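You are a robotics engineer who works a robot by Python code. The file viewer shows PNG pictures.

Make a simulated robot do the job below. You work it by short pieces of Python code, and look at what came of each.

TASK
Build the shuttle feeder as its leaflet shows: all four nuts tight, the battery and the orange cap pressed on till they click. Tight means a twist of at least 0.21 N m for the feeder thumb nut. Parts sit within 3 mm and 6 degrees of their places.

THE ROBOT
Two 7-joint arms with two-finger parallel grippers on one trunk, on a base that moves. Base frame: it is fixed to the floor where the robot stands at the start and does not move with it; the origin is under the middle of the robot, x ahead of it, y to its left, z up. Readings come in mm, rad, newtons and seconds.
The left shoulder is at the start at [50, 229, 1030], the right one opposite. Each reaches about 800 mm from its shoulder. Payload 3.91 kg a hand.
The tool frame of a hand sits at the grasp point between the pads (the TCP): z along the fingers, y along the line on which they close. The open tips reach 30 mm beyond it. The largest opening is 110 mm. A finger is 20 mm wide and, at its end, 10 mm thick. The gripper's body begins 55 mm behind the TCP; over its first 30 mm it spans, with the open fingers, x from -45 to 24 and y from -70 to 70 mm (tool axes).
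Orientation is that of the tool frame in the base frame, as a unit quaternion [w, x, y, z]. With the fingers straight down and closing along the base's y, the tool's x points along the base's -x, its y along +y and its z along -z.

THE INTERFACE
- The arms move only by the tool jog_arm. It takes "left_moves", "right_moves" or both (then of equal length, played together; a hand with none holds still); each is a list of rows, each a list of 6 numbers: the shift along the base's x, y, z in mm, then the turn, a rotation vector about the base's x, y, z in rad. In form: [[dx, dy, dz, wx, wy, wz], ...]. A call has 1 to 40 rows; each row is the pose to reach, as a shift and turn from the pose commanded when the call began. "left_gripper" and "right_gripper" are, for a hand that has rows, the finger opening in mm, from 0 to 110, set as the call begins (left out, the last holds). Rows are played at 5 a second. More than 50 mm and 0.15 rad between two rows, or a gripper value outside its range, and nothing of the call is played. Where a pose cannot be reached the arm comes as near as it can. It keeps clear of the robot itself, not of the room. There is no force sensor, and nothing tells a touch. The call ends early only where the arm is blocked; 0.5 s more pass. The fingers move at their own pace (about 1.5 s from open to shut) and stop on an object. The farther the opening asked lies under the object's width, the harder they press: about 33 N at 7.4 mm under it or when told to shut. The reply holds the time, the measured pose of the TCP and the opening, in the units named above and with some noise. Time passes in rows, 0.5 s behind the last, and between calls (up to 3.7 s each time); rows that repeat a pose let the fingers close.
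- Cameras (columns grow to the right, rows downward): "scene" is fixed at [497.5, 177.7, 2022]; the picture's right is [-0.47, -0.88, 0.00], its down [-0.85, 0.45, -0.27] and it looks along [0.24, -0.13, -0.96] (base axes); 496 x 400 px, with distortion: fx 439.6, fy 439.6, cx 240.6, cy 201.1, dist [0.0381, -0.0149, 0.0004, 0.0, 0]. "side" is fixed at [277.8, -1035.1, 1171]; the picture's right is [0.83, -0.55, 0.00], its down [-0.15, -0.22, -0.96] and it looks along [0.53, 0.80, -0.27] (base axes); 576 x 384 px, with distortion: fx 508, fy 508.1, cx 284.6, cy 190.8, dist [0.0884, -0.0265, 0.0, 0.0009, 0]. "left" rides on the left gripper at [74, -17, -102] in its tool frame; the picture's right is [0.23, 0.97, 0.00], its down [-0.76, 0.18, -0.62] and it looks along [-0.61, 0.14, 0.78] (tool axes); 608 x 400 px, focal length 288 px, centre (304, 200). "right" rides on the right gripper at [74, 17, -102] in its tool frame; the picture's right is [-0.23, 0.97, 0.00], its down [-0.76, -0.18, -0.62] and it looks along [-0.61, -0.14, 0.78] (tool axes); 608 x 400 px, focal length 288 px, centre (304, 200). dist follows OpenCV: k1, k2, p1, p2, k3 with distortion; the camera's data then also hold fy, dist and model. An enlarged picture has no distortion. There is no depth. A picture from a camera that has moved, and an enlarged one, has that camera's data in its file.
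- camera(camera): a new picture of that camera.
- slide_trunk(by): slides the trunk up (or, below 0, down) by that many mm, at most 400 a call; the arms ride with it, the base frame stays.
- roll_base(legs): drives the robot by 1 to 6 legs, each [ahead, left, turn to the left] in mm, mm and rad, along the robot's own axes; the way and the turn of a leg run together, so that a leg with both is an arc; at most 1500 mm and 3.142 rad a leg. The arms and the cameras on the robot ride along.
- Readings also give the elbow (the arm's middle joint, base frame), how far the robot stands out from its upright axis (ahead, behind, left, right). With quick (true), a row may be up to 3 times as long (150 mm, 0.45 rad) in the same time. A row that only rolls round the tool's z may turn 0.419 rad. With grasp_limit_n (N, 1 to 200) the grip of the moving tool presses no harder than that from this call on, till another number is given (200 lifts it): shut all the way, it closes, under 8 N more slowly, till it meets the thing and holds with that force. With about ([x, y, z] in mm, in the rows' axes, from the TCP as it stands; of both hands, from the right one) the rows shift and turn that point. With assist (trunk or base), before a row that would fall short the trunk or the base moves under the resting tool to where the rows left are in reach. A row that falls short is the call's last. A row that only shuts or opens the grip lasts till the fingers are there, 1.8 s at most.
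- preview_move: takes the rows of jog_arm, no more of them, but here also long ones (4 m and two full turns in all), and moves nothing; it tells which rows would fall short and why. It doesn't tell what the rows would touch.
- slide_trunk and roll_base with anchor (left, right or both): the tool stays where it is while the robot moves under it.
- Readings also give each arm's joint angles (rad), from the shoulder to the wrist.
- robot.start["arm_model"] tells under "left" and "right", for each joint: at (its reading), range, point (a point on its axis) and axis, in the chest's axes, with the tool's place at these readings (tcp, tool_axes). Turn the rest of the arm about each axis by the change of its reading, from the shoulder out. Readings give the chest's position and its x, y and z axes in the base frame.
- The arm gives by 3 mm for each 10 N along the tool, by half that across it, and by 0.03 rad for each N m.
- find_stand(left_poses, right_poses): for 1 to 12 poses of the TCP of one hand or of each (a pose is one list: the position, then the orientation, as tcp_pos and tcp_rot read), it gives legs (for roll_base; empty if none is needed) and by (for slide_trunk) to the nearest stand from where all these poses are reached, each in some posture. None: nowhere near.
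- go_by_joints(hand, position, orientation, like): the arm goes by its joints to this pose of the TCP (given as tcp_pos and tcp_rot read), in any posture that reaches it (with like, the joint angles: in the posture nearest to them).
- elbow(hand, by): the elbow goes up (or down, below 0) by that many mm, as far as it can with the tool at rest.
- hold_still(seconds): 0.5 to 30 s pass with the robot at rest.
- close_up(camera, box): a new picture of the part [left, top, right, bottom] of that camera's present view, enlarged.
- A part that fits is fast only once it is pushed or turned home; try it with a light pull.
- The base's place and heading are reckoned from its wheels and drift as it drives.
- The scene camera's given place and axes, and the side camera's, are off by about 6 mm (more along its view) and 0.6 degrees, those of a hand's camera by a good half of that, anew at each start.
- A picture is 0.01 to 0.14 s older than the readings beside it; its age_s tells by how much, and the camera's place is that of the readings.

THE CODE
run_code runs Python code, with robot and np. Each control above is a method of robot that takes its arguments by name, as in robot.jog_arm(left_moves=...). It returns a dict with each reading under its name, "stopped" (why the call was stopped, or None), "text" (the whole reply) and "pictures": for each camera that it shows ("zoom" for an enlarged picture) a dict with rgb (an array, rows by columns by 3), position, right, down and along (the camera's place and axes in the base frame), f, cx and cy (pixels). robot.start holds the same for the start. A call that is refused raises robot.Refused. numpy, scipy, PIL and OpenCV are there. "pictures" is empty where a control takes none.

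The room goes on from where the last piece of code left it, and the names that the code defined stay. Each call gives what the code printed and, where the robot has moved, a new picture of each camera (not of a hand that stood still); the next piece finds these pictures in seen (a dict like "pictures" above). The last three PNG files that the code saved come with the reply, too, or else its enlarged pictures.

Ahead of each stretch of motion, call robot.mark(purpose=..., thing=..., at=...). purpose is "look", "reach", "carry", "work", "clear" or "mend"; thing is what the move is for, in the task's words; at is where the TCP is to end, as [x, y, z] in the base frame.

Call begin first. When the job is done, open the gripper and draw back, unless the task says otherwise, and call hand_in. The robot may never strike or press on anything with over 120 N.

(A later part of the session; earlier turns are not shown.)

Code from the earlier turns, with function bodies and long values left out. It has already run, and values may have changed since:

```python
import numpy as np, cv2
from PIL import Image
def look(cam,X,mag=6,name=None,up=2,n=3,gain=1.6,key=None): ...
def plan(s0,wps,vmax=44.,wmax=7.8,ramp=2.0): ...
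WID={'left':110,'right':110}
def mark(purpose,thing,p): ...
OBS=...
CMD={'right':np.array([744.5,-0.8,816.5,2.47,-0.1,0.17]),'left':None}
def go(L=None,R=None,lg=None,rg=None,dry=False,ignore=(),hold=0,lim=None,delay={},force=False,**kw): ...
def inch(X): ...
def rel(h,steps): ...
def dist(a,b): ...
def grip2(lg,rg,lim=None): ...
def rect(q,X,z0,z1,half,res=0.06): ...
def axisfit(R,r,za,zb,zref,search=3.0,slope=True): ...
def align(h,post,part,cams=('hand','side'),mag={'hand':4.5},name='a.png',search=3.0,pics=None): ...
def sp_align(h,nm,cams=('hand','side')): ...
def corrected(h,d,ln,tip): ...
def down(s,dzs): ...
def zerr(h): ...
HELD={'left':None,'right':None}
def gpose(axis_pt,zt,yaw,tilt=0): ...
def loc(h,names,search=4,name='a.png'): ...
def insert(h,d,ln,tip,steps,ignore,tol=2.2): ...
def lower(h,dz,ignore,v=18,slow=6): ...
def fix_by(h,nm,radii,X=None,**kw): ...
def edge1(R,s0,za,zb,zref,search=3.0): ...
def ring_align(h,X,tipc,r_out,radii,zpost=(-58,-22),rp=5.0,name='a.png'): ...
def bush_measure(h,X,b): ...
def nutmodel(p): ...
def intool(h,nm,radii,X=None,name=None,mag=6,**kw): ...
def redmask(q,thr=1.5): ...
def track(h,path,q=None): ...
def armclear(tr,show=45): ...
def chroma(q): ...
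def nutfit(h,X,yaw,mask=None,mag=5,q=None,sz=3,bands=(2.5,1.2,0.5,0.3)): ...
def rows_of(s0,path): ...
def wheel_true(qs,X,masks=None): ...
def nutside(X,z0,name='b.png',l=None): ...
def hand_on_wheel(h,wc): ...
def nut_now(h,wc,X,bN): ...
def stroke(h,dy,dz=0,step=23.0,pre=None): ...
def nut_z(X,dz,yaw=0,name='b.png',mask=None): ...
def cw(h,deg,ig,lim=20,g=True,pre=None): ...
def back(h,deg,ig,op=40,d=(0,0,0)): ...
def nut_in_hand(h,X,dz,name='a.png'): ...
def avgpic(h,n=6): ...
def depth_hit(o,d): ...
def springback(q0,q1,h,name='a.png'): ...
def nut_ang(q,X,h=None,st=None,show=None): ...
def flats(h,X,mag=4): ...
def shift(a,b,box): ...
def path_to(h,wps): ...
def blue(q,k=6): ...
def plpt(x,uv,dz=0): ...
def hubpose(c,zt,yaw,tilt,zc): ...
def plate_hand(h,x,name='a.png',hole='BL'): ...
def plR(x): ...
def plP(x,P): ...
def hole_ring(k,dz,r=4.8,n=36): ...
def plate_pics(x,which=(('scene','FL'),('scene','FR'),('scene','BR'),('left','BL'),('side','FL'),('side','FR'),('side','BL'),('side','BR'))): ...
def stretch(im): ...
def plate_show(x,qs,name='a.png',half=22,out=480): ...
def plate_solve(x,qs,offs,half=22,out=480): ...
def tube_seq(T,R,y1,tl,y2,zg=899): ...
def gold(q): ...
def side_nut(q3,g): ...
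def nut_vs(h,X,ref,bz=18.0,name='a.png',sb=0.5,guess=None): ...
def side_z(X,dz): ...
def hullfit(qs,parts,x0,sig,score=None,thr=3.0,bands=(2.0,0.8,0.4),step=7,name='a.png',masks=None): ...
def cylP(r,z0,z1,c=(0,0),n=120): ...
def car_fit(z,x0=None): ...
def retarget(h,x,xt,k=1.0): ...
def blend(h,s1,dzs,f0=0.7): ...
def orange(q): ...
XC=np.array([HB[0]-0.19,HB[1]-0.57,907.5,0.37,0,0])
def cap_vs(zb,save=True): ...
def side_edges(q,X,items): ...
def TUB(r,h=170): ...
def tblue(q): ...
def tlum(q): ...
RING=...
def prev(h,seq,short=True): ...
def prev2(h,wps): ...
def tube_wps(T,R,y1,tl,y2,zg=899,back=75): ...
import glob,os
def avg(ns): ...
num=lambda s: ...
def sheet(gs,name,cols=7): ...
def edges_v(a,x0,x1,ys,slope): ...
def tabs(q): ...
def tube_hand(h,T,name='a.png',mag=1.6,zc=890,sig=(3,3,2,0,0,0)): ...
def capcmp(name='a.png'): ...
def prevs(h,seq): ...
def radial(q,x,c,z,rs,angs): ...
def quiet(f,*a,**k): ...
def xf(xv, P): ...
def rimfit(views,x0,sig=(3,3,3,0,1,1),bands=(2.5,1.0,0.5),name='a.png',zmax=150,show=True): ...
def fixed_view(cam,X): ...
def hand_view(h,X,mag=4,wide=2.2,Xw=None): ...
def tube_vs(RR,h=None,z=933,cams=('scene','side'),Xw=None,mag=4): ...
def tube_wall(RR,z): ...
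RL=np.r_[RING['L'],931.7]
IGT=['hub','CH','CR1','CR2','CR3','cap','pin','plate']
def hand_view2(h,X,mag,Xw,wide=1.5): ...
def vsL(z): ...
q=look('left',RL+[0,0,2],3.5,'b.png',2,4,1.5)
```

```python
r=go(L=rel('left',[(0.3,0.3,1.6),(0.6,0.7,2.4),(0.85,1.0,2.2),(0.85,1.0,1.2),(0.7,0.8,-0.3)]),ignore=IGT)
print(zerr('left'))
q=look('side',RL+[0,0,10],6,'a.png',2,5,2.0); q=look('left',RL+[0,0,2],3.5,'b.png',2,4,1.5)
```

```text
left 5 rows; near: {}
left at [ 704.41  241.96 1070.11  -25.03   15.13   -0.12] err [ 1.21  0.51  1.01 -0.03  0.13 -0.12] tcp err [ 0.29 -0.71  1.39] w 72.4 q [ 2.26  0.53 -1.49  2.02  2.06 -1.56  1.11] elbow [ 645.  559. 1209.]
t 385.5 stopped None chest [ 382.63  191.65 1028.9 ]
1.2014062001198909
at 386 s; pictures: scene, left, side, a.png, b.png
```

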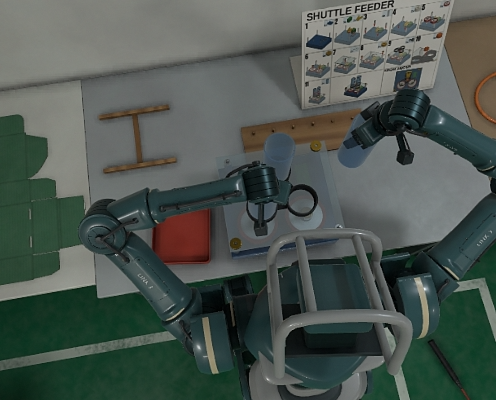

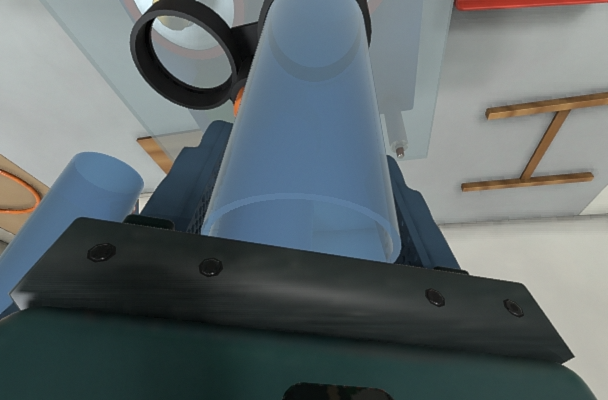

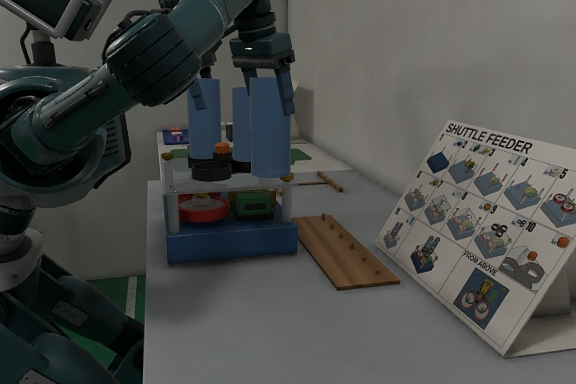

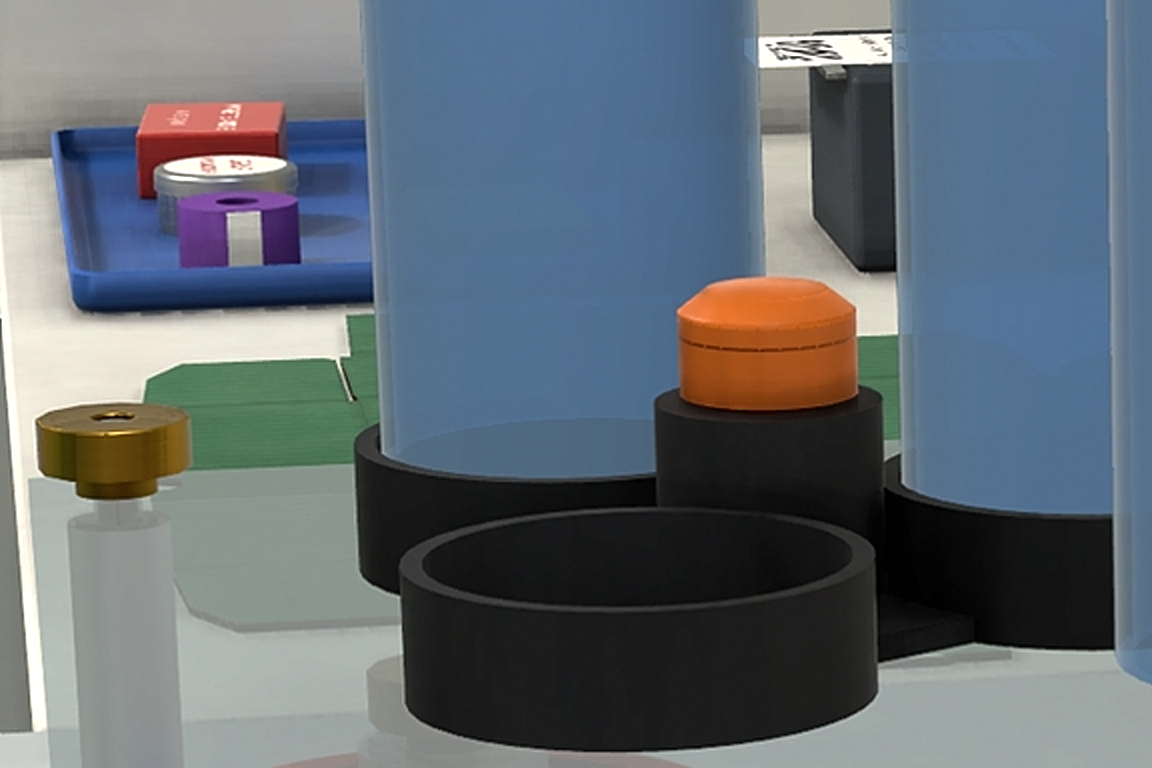

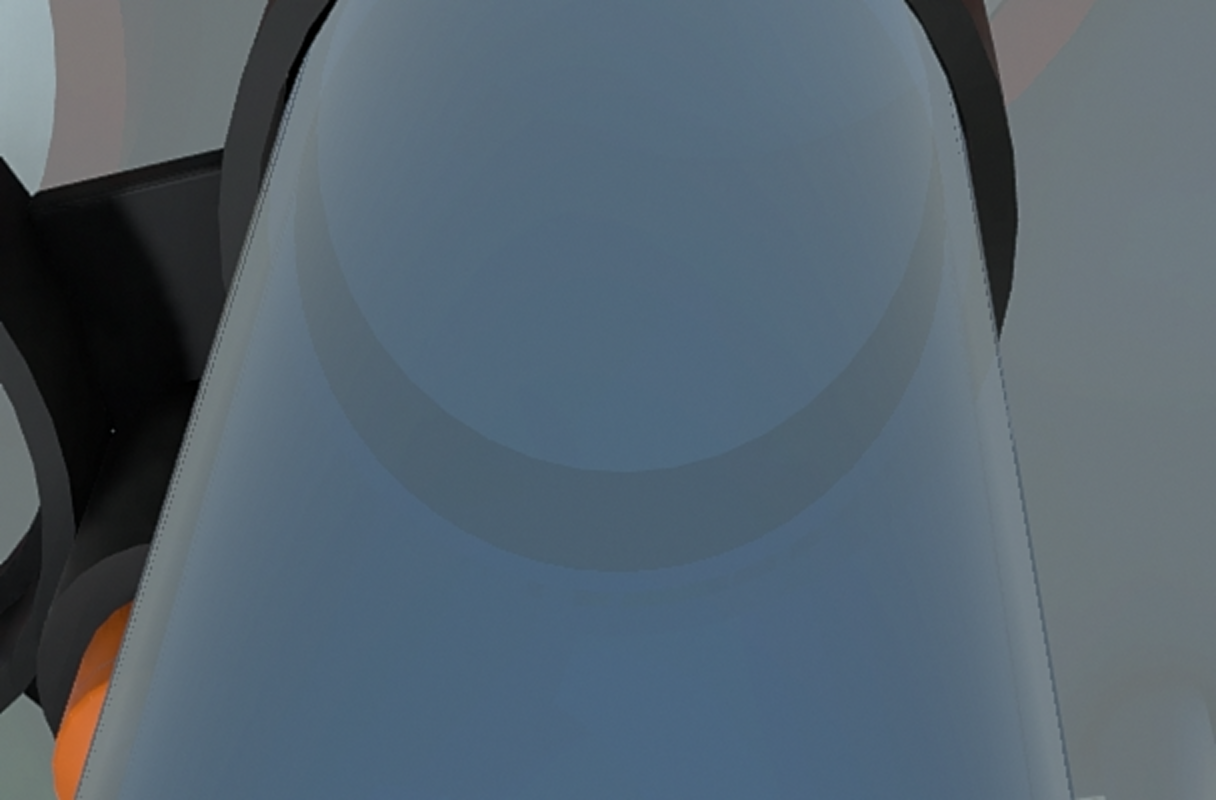

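```python
PL=rel('left',[(-0.3,-0.3,-3),(-0.4,-0.4,-8),(-0.4,-0.4,-13),(-0.4,-0.4,-16),(-0.4,-0.4,-17.8)])
mark('carry','left blue tube',PL[-1][:3])
r=go(L=PL,ignore=IGT)
print(zerr('left'))
q=look('side',RL+[0,0,75],3,'a.png',2,5,2.0)
```

```text
left 5 rows; near: {}
left at [ 703.16  240.77 1053.11  -25.04   15.17   -0.03] err [ 0.36 -0.28  1.81 -0.04  0.17 -0.03] tcp err [-0.39  0.07  2.89] w 72.1 q [ 2.24  0.53 -1.5   2.06  2.03 -1.53  1.14] elbow [ 648.  560. 1204.]
t 386.7 stopped None chest [ 382.54  191.62 1029.1 ]
2.3496125714843856
at 387 s; pictures: scene, left, side, a.png
```

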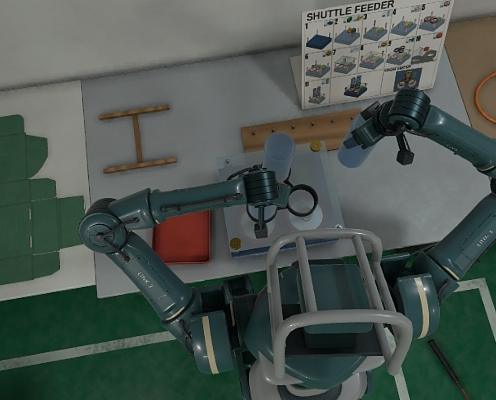

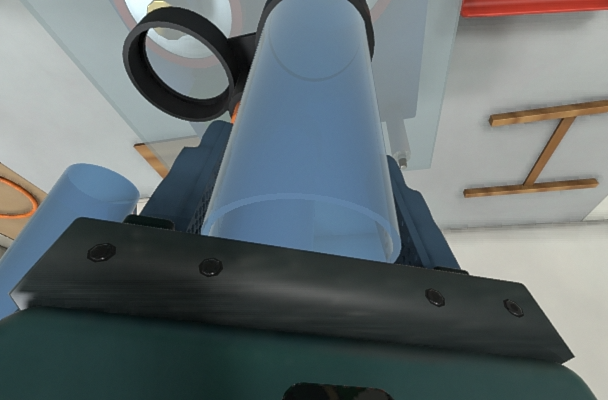

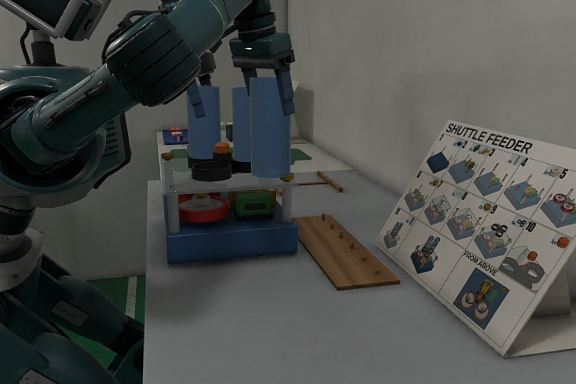

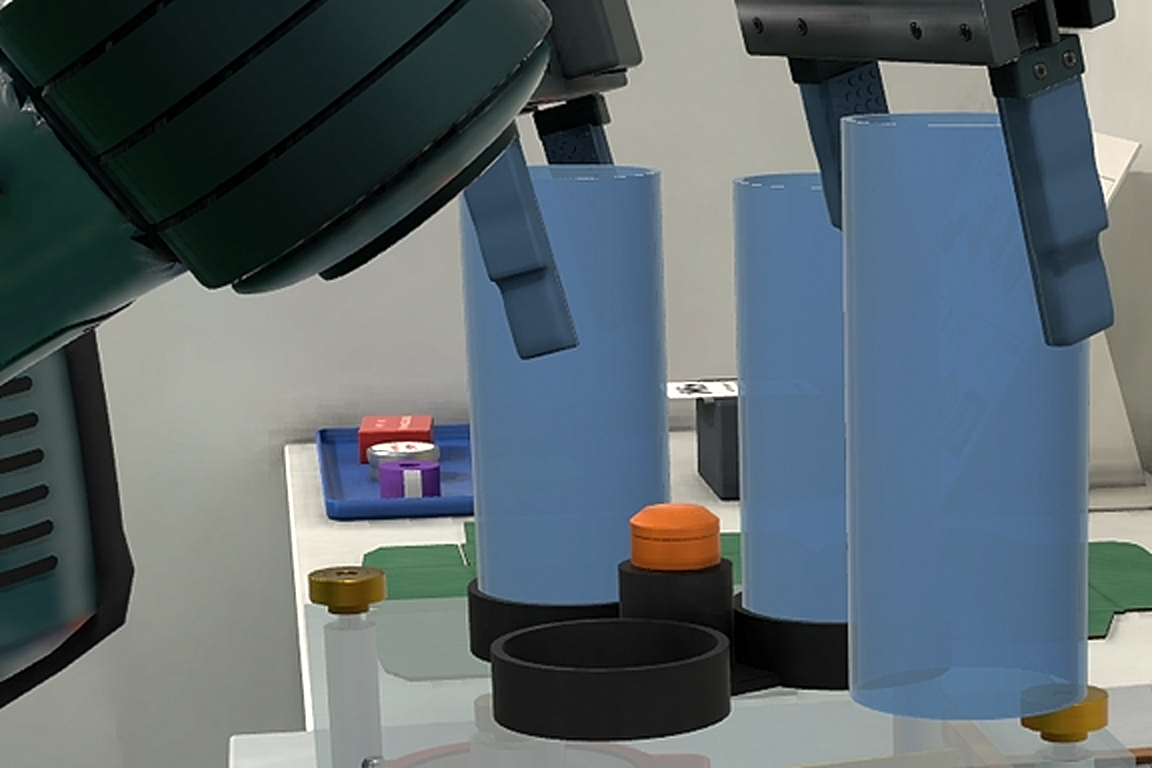

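```python
XC3=quiet(car_fit,907.5,XC); print(XC3-XC); os.remove('a.png')
RRt=np.r_[RING['R'],931.7]
OBS['T1']=('c',*RING['L'],36.3,1082.7); HL=HELD['left']; HELD['left']=None; w0=WID['left']; WID['left']=90
c=CMD['left']; u=np.array([np.cos(np.radians(-25)),np.sin(np.radians(-25)),0])
WL=[(c[:3]-u*42+[0,0,78],-25,26,0,dict(r=14,v=32)),([650,470,1105],-40,26,0)]
WR=[([703.0,128,1086],40,15,0,dict(r=8)),([701.6,135.4,1077],40,15,0,dict(v=10))]
print(plan(CMD['left'],WL).round(0)); print(plan(CMD['right'],WR).round(0))
r=go(L=WL,R=WR,lg=90,delay={'right':4},dry=True)
WID['left']=w0
```

```text
[-0.12  0.08 -0.03 -0.02 -0.04 -0.01]
[[ 699.  243. 1060.  -25.   16.    0.]
 [ 687.  248. 1083.  -25.   19.    0.]
 [ 674.  254. 1109.  -25.   23.    0.]
 [ 664.  271. 1128.  -26.   26.    0.]
 [ 661.  311. 1123.  -29.   26.    0.]
 [ 658.  352. 1119.  -32.   26.    0.]
 [ 655.  392. 1114.  -34.   26.    0.]
 [ 653.  432. 1109.  -37.   26.    0.]
 [ 651.  461. 1106.  -39.   26.    0.]
 [ 650.  470. 1105.  -40.   26.    0.]]
[[ 789.   -2. 1086.   29.   15.    0.]
 [ 773.   24. 1086.   31.   15.    0.]
 [ 749.   59. 1086.   34.   15.    0.]
 [ 726.   94. 1086.   37.   15.    0.]
 [ 708.  120. 1086.   39.   15.    0.]
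 [ 703.  131. 1082.   40.   15.    0.]
 [ 702.  135. 1077.   40.   15.    0.]]
left 10 rows; near: {'finger/T1': (8.5, 0.2)}
right 11 rows; near: {'held/hub': (13.8, 11.0), 'held/CH': (6.4, 11.0), 'held/CR3': (3.4, 11.0), 'held/cap': (10.4, 11.0)}
at 387 s; pictures: scene, side, 3733_zoom.png, 3734_zoom.png, 3735_zoom.png
```

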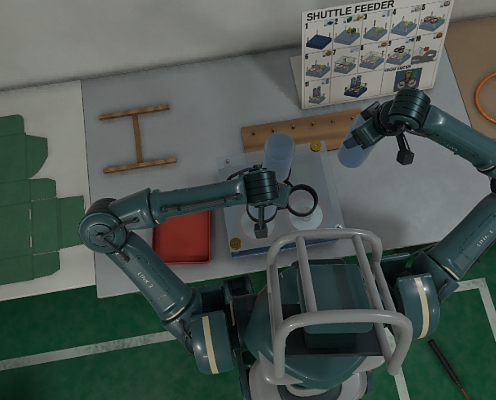

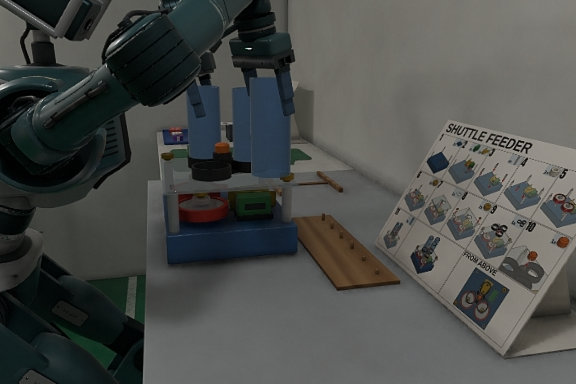

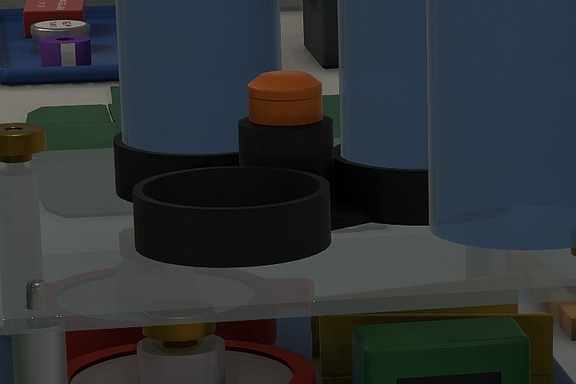

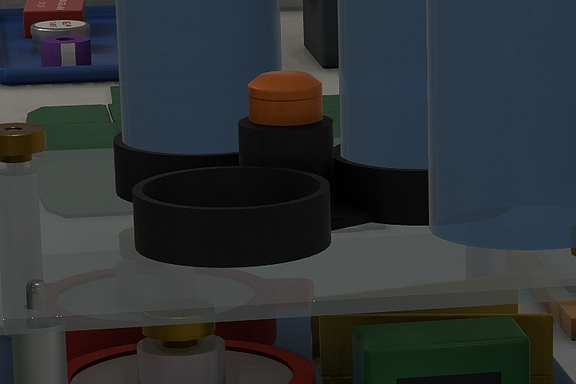

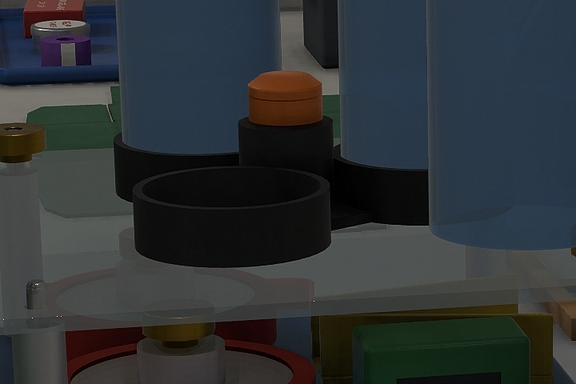

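```python
mark('clear','left blue tube',[650,470,1105])
r=go(L=rel('left',[(0,0,0)]),lg=90,ignore=['T1'])
assert r['left_width']>85
WR=[([703.0,128,1086],40,15,0,dict(r=8)),([701.5,135.8,1077],40,15,0,dict(v=10))]
mark('carry','right blue tube',[701.5,136,1054])
r=go(L=WL,R=WR,delay={'right':3})
def vsR(z,show=True):
    Vl=hand_view2('right',RRt+[0,0,2],3.5,RRt+[-5,35,0]); Vd=fixed_view('side',RRt+[0,0,25]); Vs=fixed_view('scene',RRt)
    for nm,vs in (('right+side',[Vl,Vd]),('scene+side',[Vs,Vd])):
        x=rimfit(vs,[*RRt[:2],z,0,0,0],zmax=60,bands=(2.5,1.0,0.5),name='a.png' if nm[0]=='s' else 'c.png'); print(nm,x-np.r_[RRt,0,0,0])
    os.remove('b.png')
vsR(935.5); print(zerr('right'))
```

```text
left 1 rows; near: {}
left at [ 701.92  240.12 1051.41  -25.08   15.18   -0.08] err [-0.88 -0.93  0.11 -0.08  0.18 -0.08] tcp err [ 1.32 -0.3   0.99] w 90.0 q [ 2.24  0.53 -1.5   2.06  2.03 -1.52  1.14] elbow [ 648.  559. 1203.]
t 387.5 stopped None chest [ 382.63  191.65 1028.9 ]
left 10 rows; near: {'finger/T1': (8.5, 0.2)}
right 10 rows; near: {'held/hub': (13.6, 10.0), 'held/CH': (6.1, 10.0), 'held/CR3': (3.4, 10.0), 'held/cap': (10.1, 10.0)}
left at [ 651.65  470.58 1105.88  -39.84   25.94   -0.45] err [ 1.65  0.58  0.88  0.16 -0.06 -0.45] tcp err [0.14 0.79 1.26] w 90.0 q [ 2.27  1.41 -1.25  2.2   2.23 -1.81  0.35] elbow [ 479.  723. 1078.]
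right at [ 702.65  137.29 1078.22   39.81   14.76    0.11] err [ 1.15  1.49  1.22 -0.19 -0.24  0.11] tcp err [1.7  1.65 0.36] w 72.1 q [ 2.24  0.57 -1.45  2.01 -1.04  1.56 -2.31] elbow [ 647. -186. 1199.]
t 389.9 stopped None chest [ 383.09  189.7  1031.2 ]
  n 115 median -0.02 mad 0.097
  n 126 median -0.01 mad 0.048
right carousel seen off by [-0.04  0.27  0.99 -0.14  0.02 -0.01]
side ring seen off by [-0.36 -0.04 -0.09]
scene ring seen off by [-0.22 -0.01  0.01]
  view 0 rim n 41 med 0.01 mad 0.04 | wall n 98 med 0.05
  view 1 rim n 76 med -0.0 mad 0.03 | wall n 111 med 0.15
right+side [-0.8   0.92  3.93  0.    0.2  -0.21]
  view 0 rim n 72 med -0.05 mad 0.17 | wall n 26 med 0.25
  view 1 rim n 76 med -0.01 mad 0.03 | wall n 111 med 0.17
scene+side [-1.04  1.13  3.9   0.    0.37 -0.16]
0.7932125756899495
at 390 s; pictures: scene, right, left, side, c.png, a.png
```

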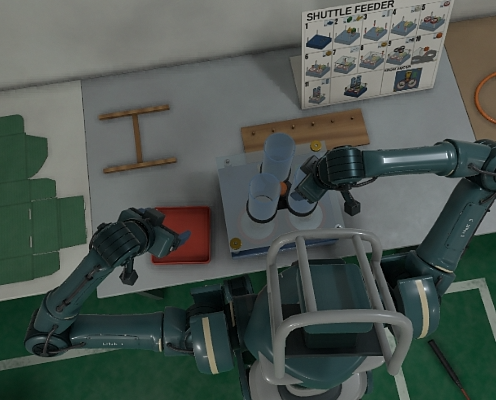

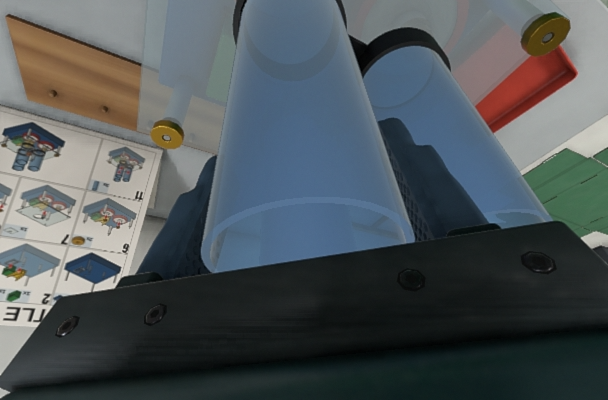

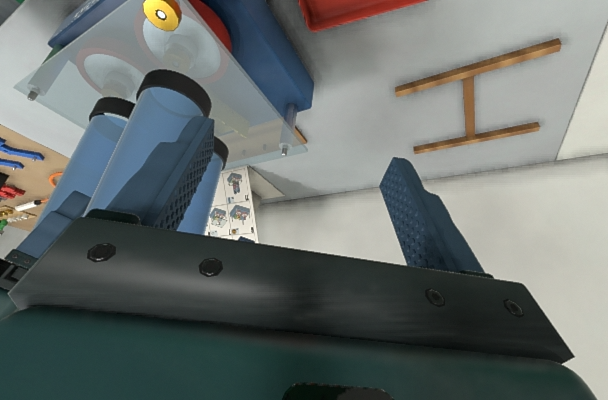

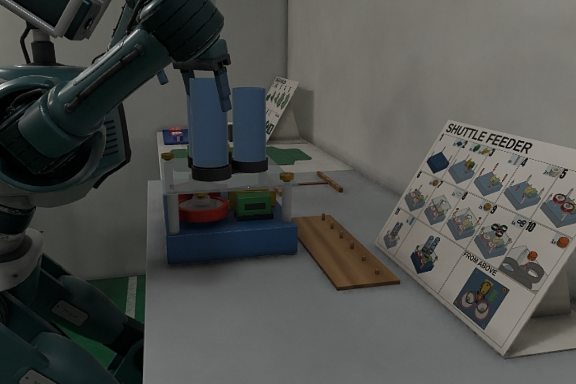

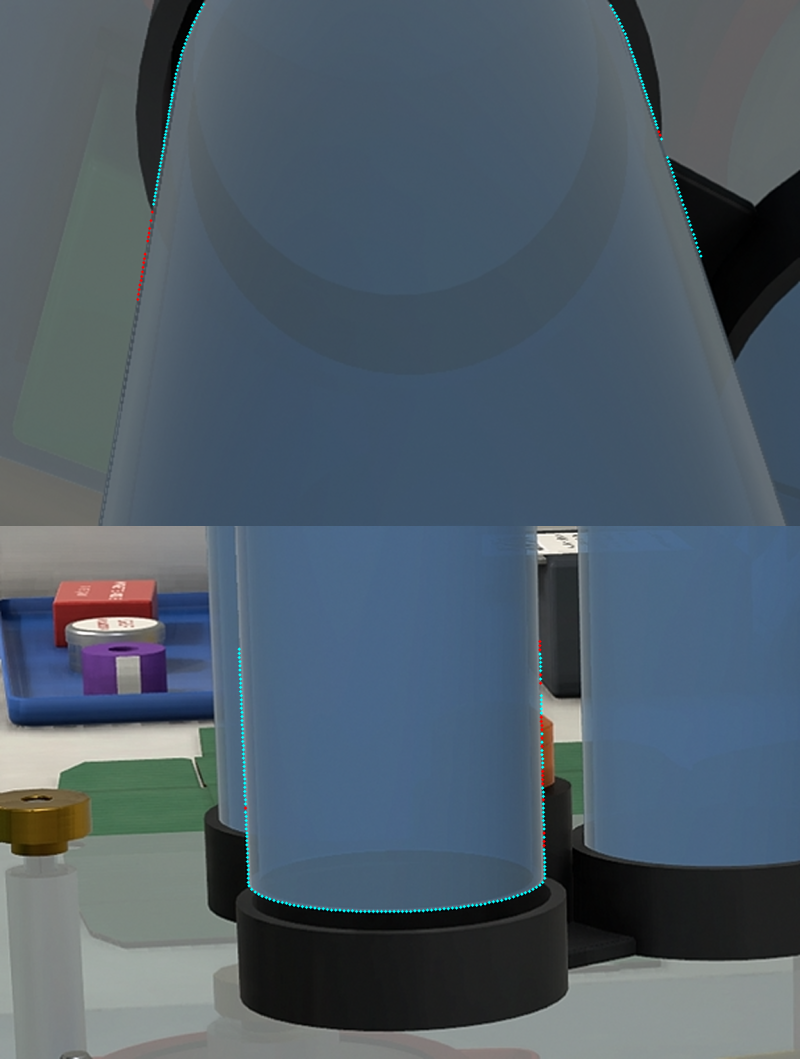

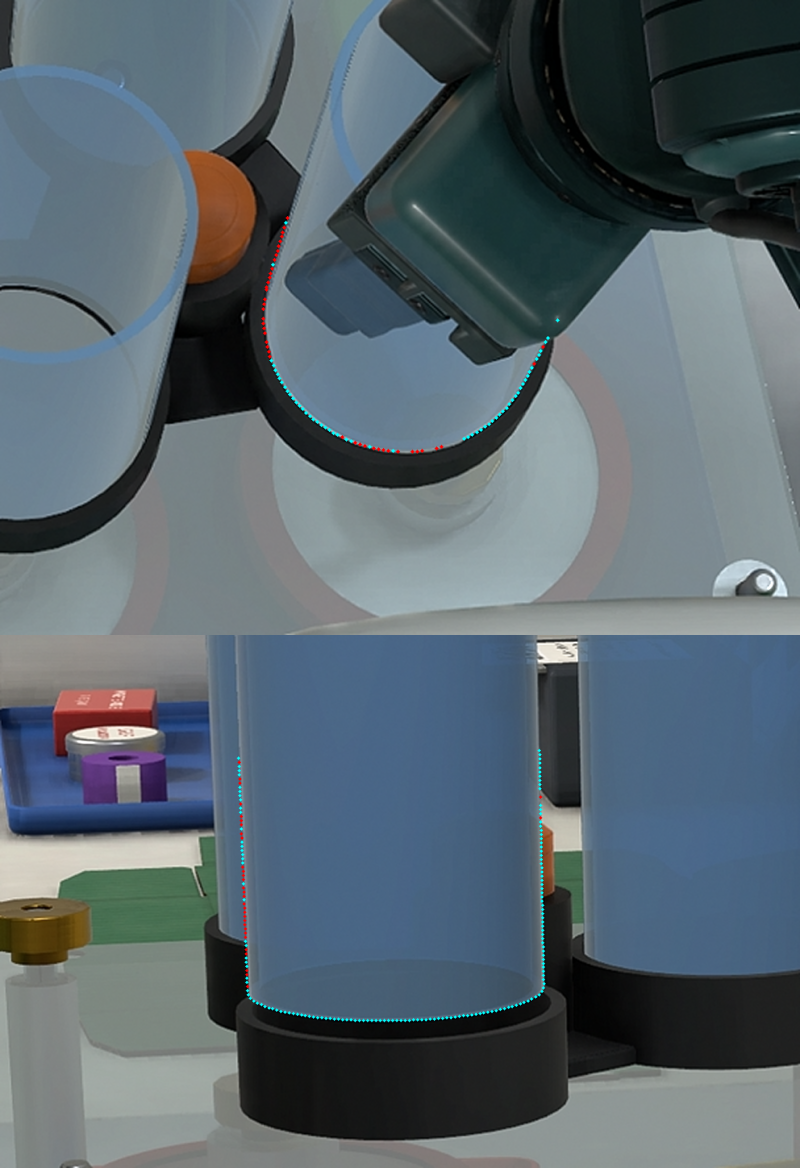

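```python
r=go(R=rel('right',[(0.6,-0.7,-1.3),(0.85,-0.95,-2.3),(0.85,-0.95,-2.9)]),ignore=IGT)
def vsR(z):
    Vl=hand_view2('right',RRt+[0,0,2],3.5,RRt+[-5,35,0]); Vd=fixed_view('side',RRt+[0,0,25]); Vs=fixed_view('scene',RRt)
    for nm,vs in (('right+side',[Vl,Vd]),('scene+side',[Vs,Vd])):
        x=rimfit(vs,[*RRt[:2],z,0,0,0],zmax=60,bands=(1.5,0.8,0.5),name='a.png' if nm[0]=='s' else 'c.png'); print(nm,x-np.r_[RRt,0,0,0])
    os.remove('b.png')
vsR(932.7); print(zerr('right'))
```

```text
right 3 rows; near: {}
right at [ 704.18  134.71 1076.53   39.76   14.86   -0.01] err [ 1.83 -0.14  2.43 -0.24 -0.14 -0.01] tcp err [1.14 1.43 2.66] w 72.1 q [ 2.23  0.57 -1.46  2.02 -1.05  1.55 -2.31] elbow [ 647. -189. 1199.]
t 390.7 stopped None chest [ 383.09  189.7  1031.2 ]
  n 116 median 0.02 mad 0.095
  n 129 median -0.0 mad 0.051
right carousel seen off by [ 1.03 -1.07  1.56 -0.25  0.   -0.  ]
side ring seen off by [-0.35 -0.04 -0.09]
scene ring seen off by [-0.22 -0.02  0.02]
  view 0 rim n 41 med 0.02 mad 0.03 | wall n 108 med 0.1
  view 1 rim n 76 med -0.01 mad 0.05 | wall n 112 med 0.14
right+side [ 0.2  -0.41  1.46  0.    0.24 -0.49]
  view 0 rim n 32 med 0.06 mad 0.08 | wall n 25 med 0.07
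  view 1 rim n 76 med -0.0 mad 0.03 | wall n 113 med 0.15
scene+side [ 0.12 -0.64  1.72  0.    0.19 -0.11]
2.546865447480741
at 391 s; pictures: scene, side, c.png, a.png
```

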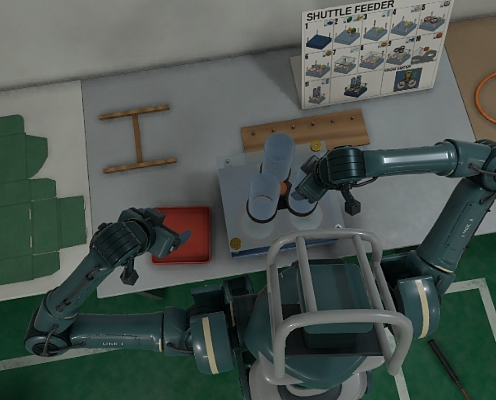

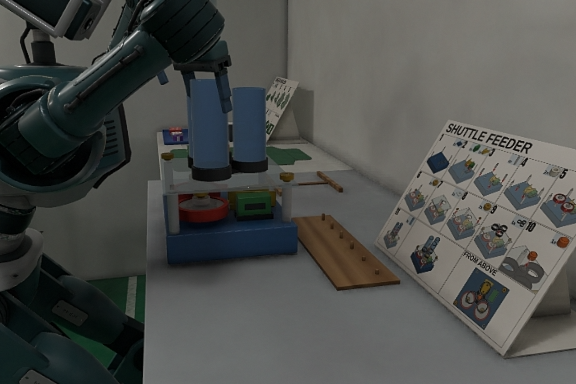

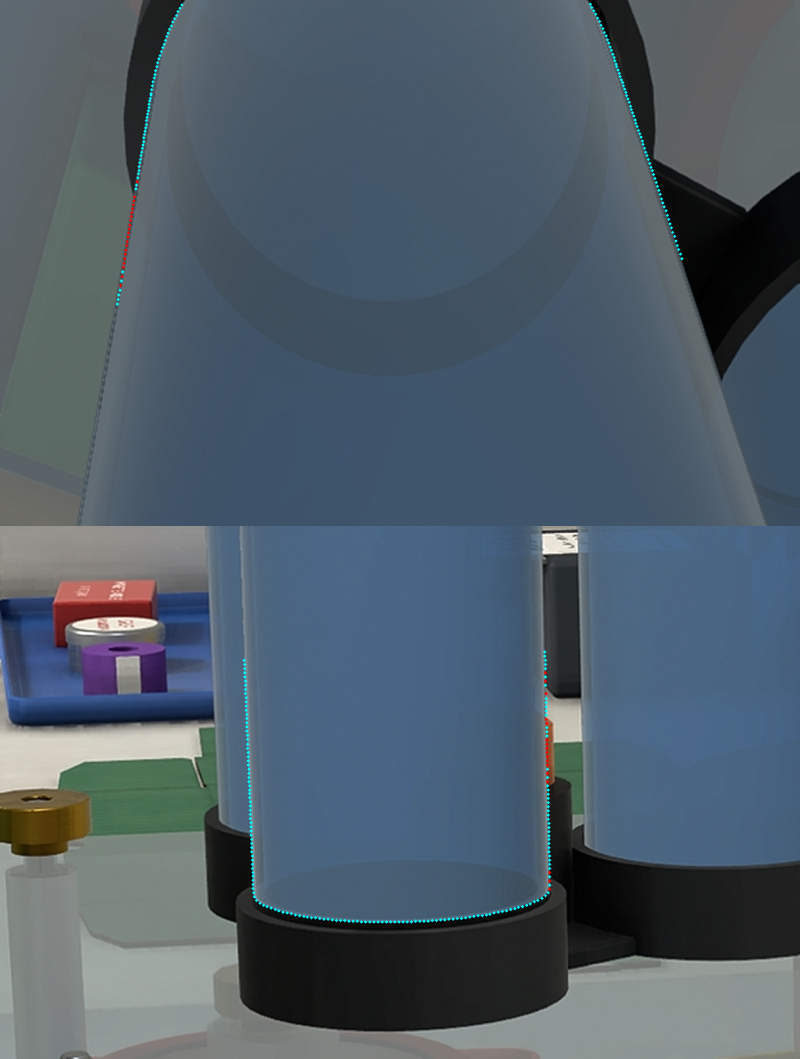

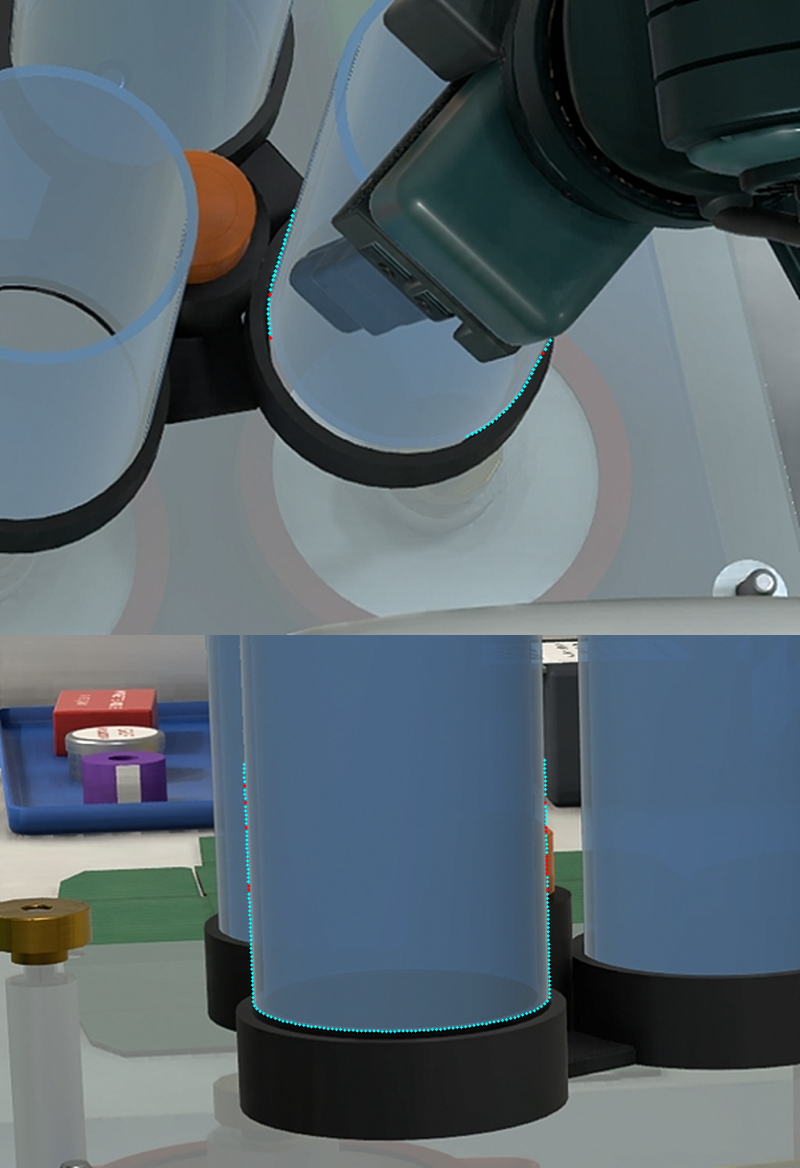

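```python
r=go(R=rel('right',[(-0.05,0.45,-0.7),(-0.05,0.45,-1.4),(-0.05,0.45,-2.1),(-0.05,0.45,-3.0),(-0.05,0.45,-4.2)]),ignore=IGT)
print(zerr('right'))
q=look('side',RRt+[0,0,10],6,'a.png',2,5,2.0); q=look('right',RRt+[0,0,2],3.5,'b.png',2,4,1.5)
```

```text
right 5 rows; near: {}
right at [ 705.35  135.13 1072.99   39.86   14.78    0.04] err [ 3.05 -0.17  3.09 -0.14 -0.22  0.04] tcp err [2.08 0.86 3.76] w 72.1 q [ 2.23  0.57 -1.46  2.02 -1.06  1.55 -2.31] elbow [ 647. -187. 1198.]
t 391.8 stopped None chest [ 382.84  189.82 1031.3 ]
3.42616480721631
at 392 s; pictures: scene, side, a.png, b.png
```

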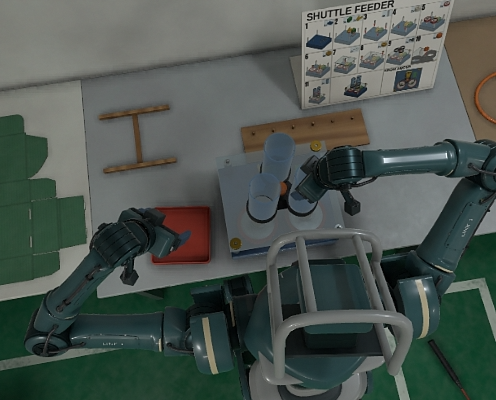

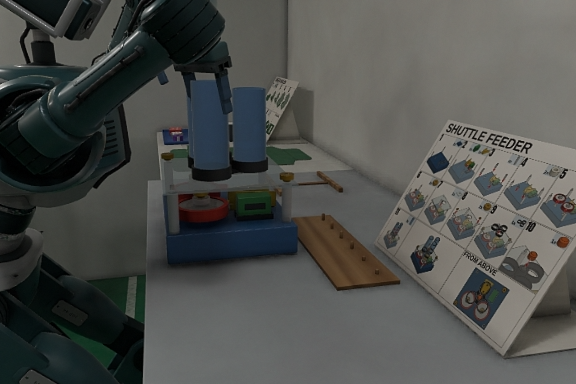

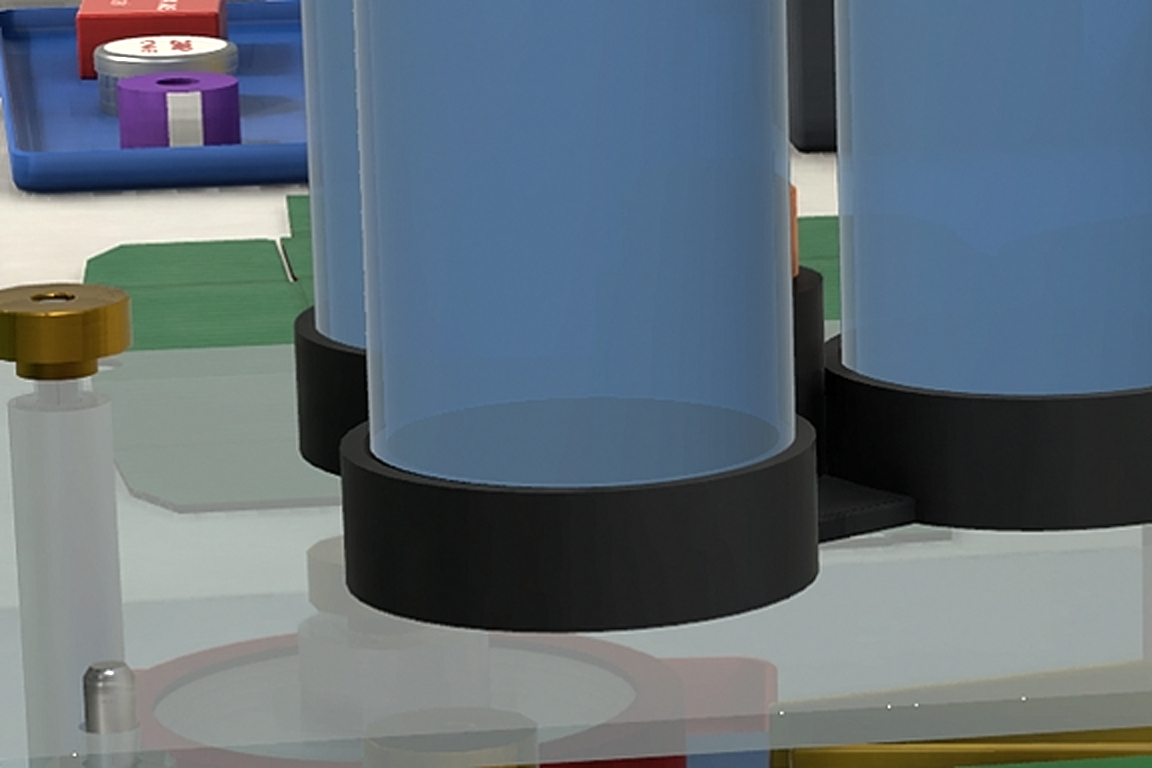

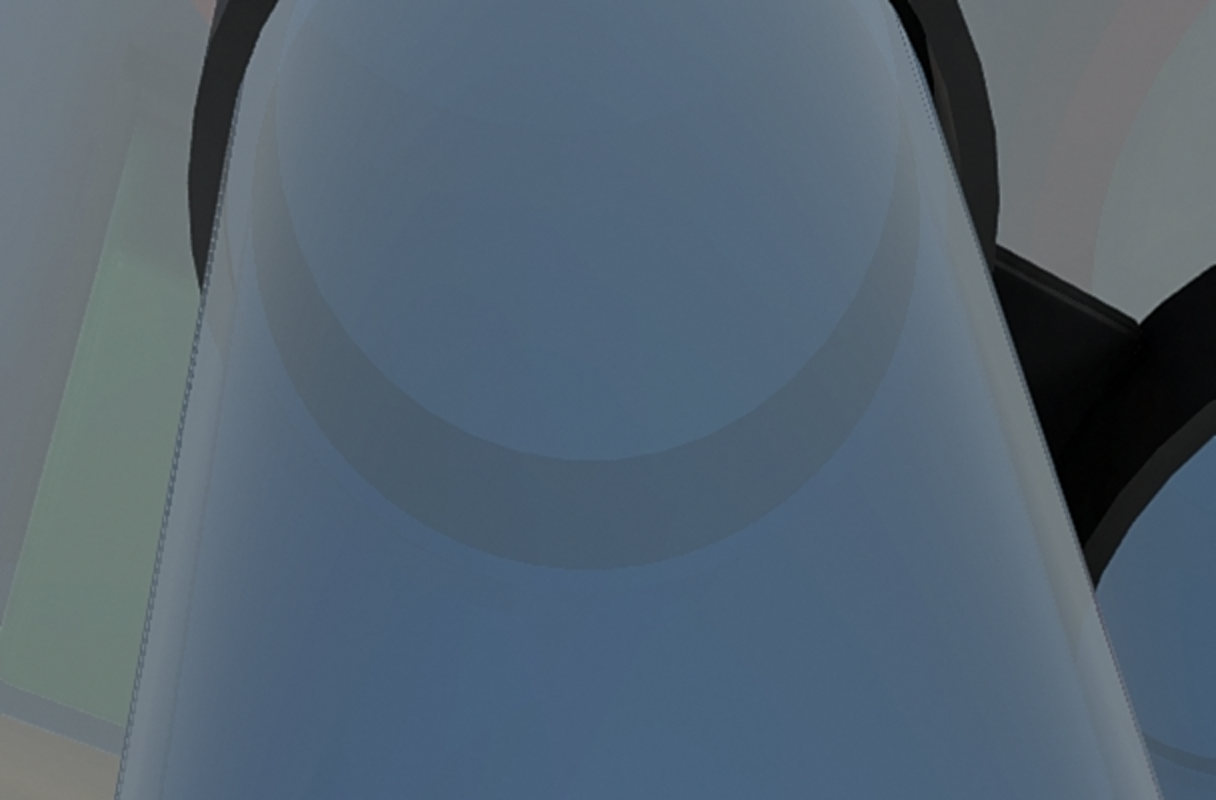

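```python
vsR(931.6)
```

```text
n 117 median 0.0 mad 0.085
  n 130 median -0.0 mad 0.041
right carousel seen off by [ 1.14 -0.45  0.13 -0.09  0.03  0.01]
side ring seen off by [-0.32 -0.03 -0.1 ]
scene ring seen off by [-0.17 -0.05  0.01]
  view 0 rim n 40 med -0.01 mad 0.05 | wall n 101 med 0.04
  view 1 rim n 76 med -0.0 mad 0.05 | wall n 110 med 0.15
right+side [ 0.88 -0.55 -0.27  0.    0.09 -0.09]
  view 0 rim n 31 med 0.02 mad 0.07 | wall n 24 med 0.04
  view 1 rim n 76 med 0.0 mad 0.04 | wall n 107 med 0.16
scene+side [ 0.83 -0.72 -0.19  0.    0.09 -0.02]
at 392 s; pictures: c.png, a.png
```

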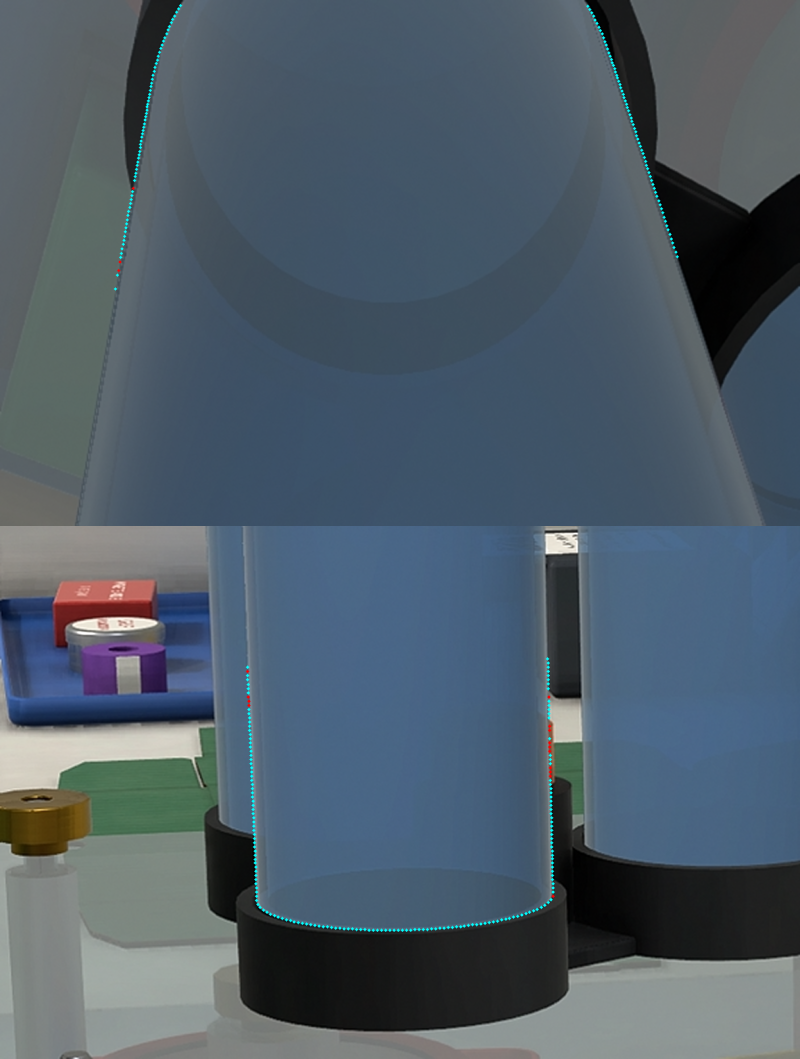

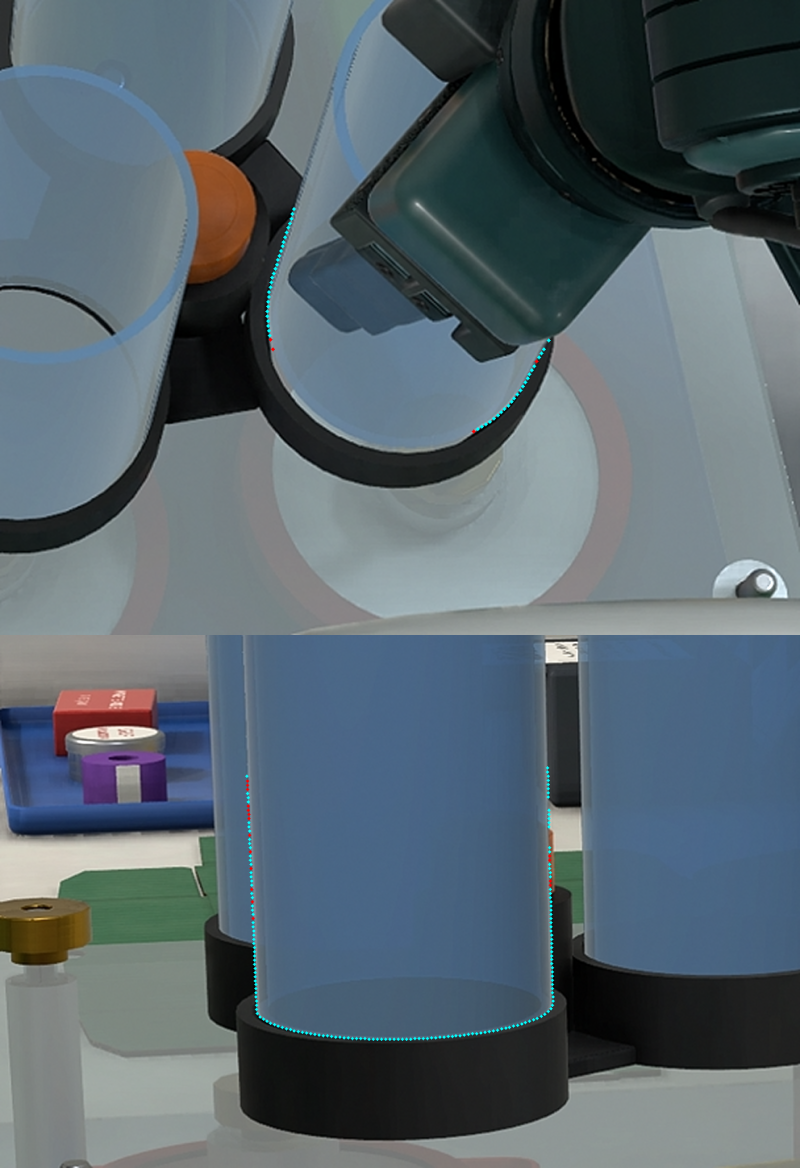

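```python
r=go(R=rel('right',[(-0.4,0.35,1.4),(-0.8,0.7,2.1),(-1.05,0.9,1.8),(-1.05,0.9,0.8),(-0.9,0.8,-0.6)]),ignore=IGT)
print(zerr('right'))
q=look('side',RRt+[0,0,10],6,'a.png',2,5,2.0); q=look('right',RRt+[0,0,2],3.5,'b.png',2,4,1.5)
```

```text
right 5 rows; near: {}
right at [ 702.65  136.57 1070.5    39.88   14.79    0.04] err [ 1.25  0.47  1.2  -0.12 -0.21  0.04] tcp err [1.52 1.26 0.66] w 72.1 q [ 2.22  0.57 -1.46  2.03 -1.06  1.54 -2.31] elbow [ 647. -188. 1194.]
t 393.1 stopped None chest [ 383.09  189.7  1031.2 ]
0.9320051565366612
at 393 s; pictures: scene, right, side, a.png, b.png
```

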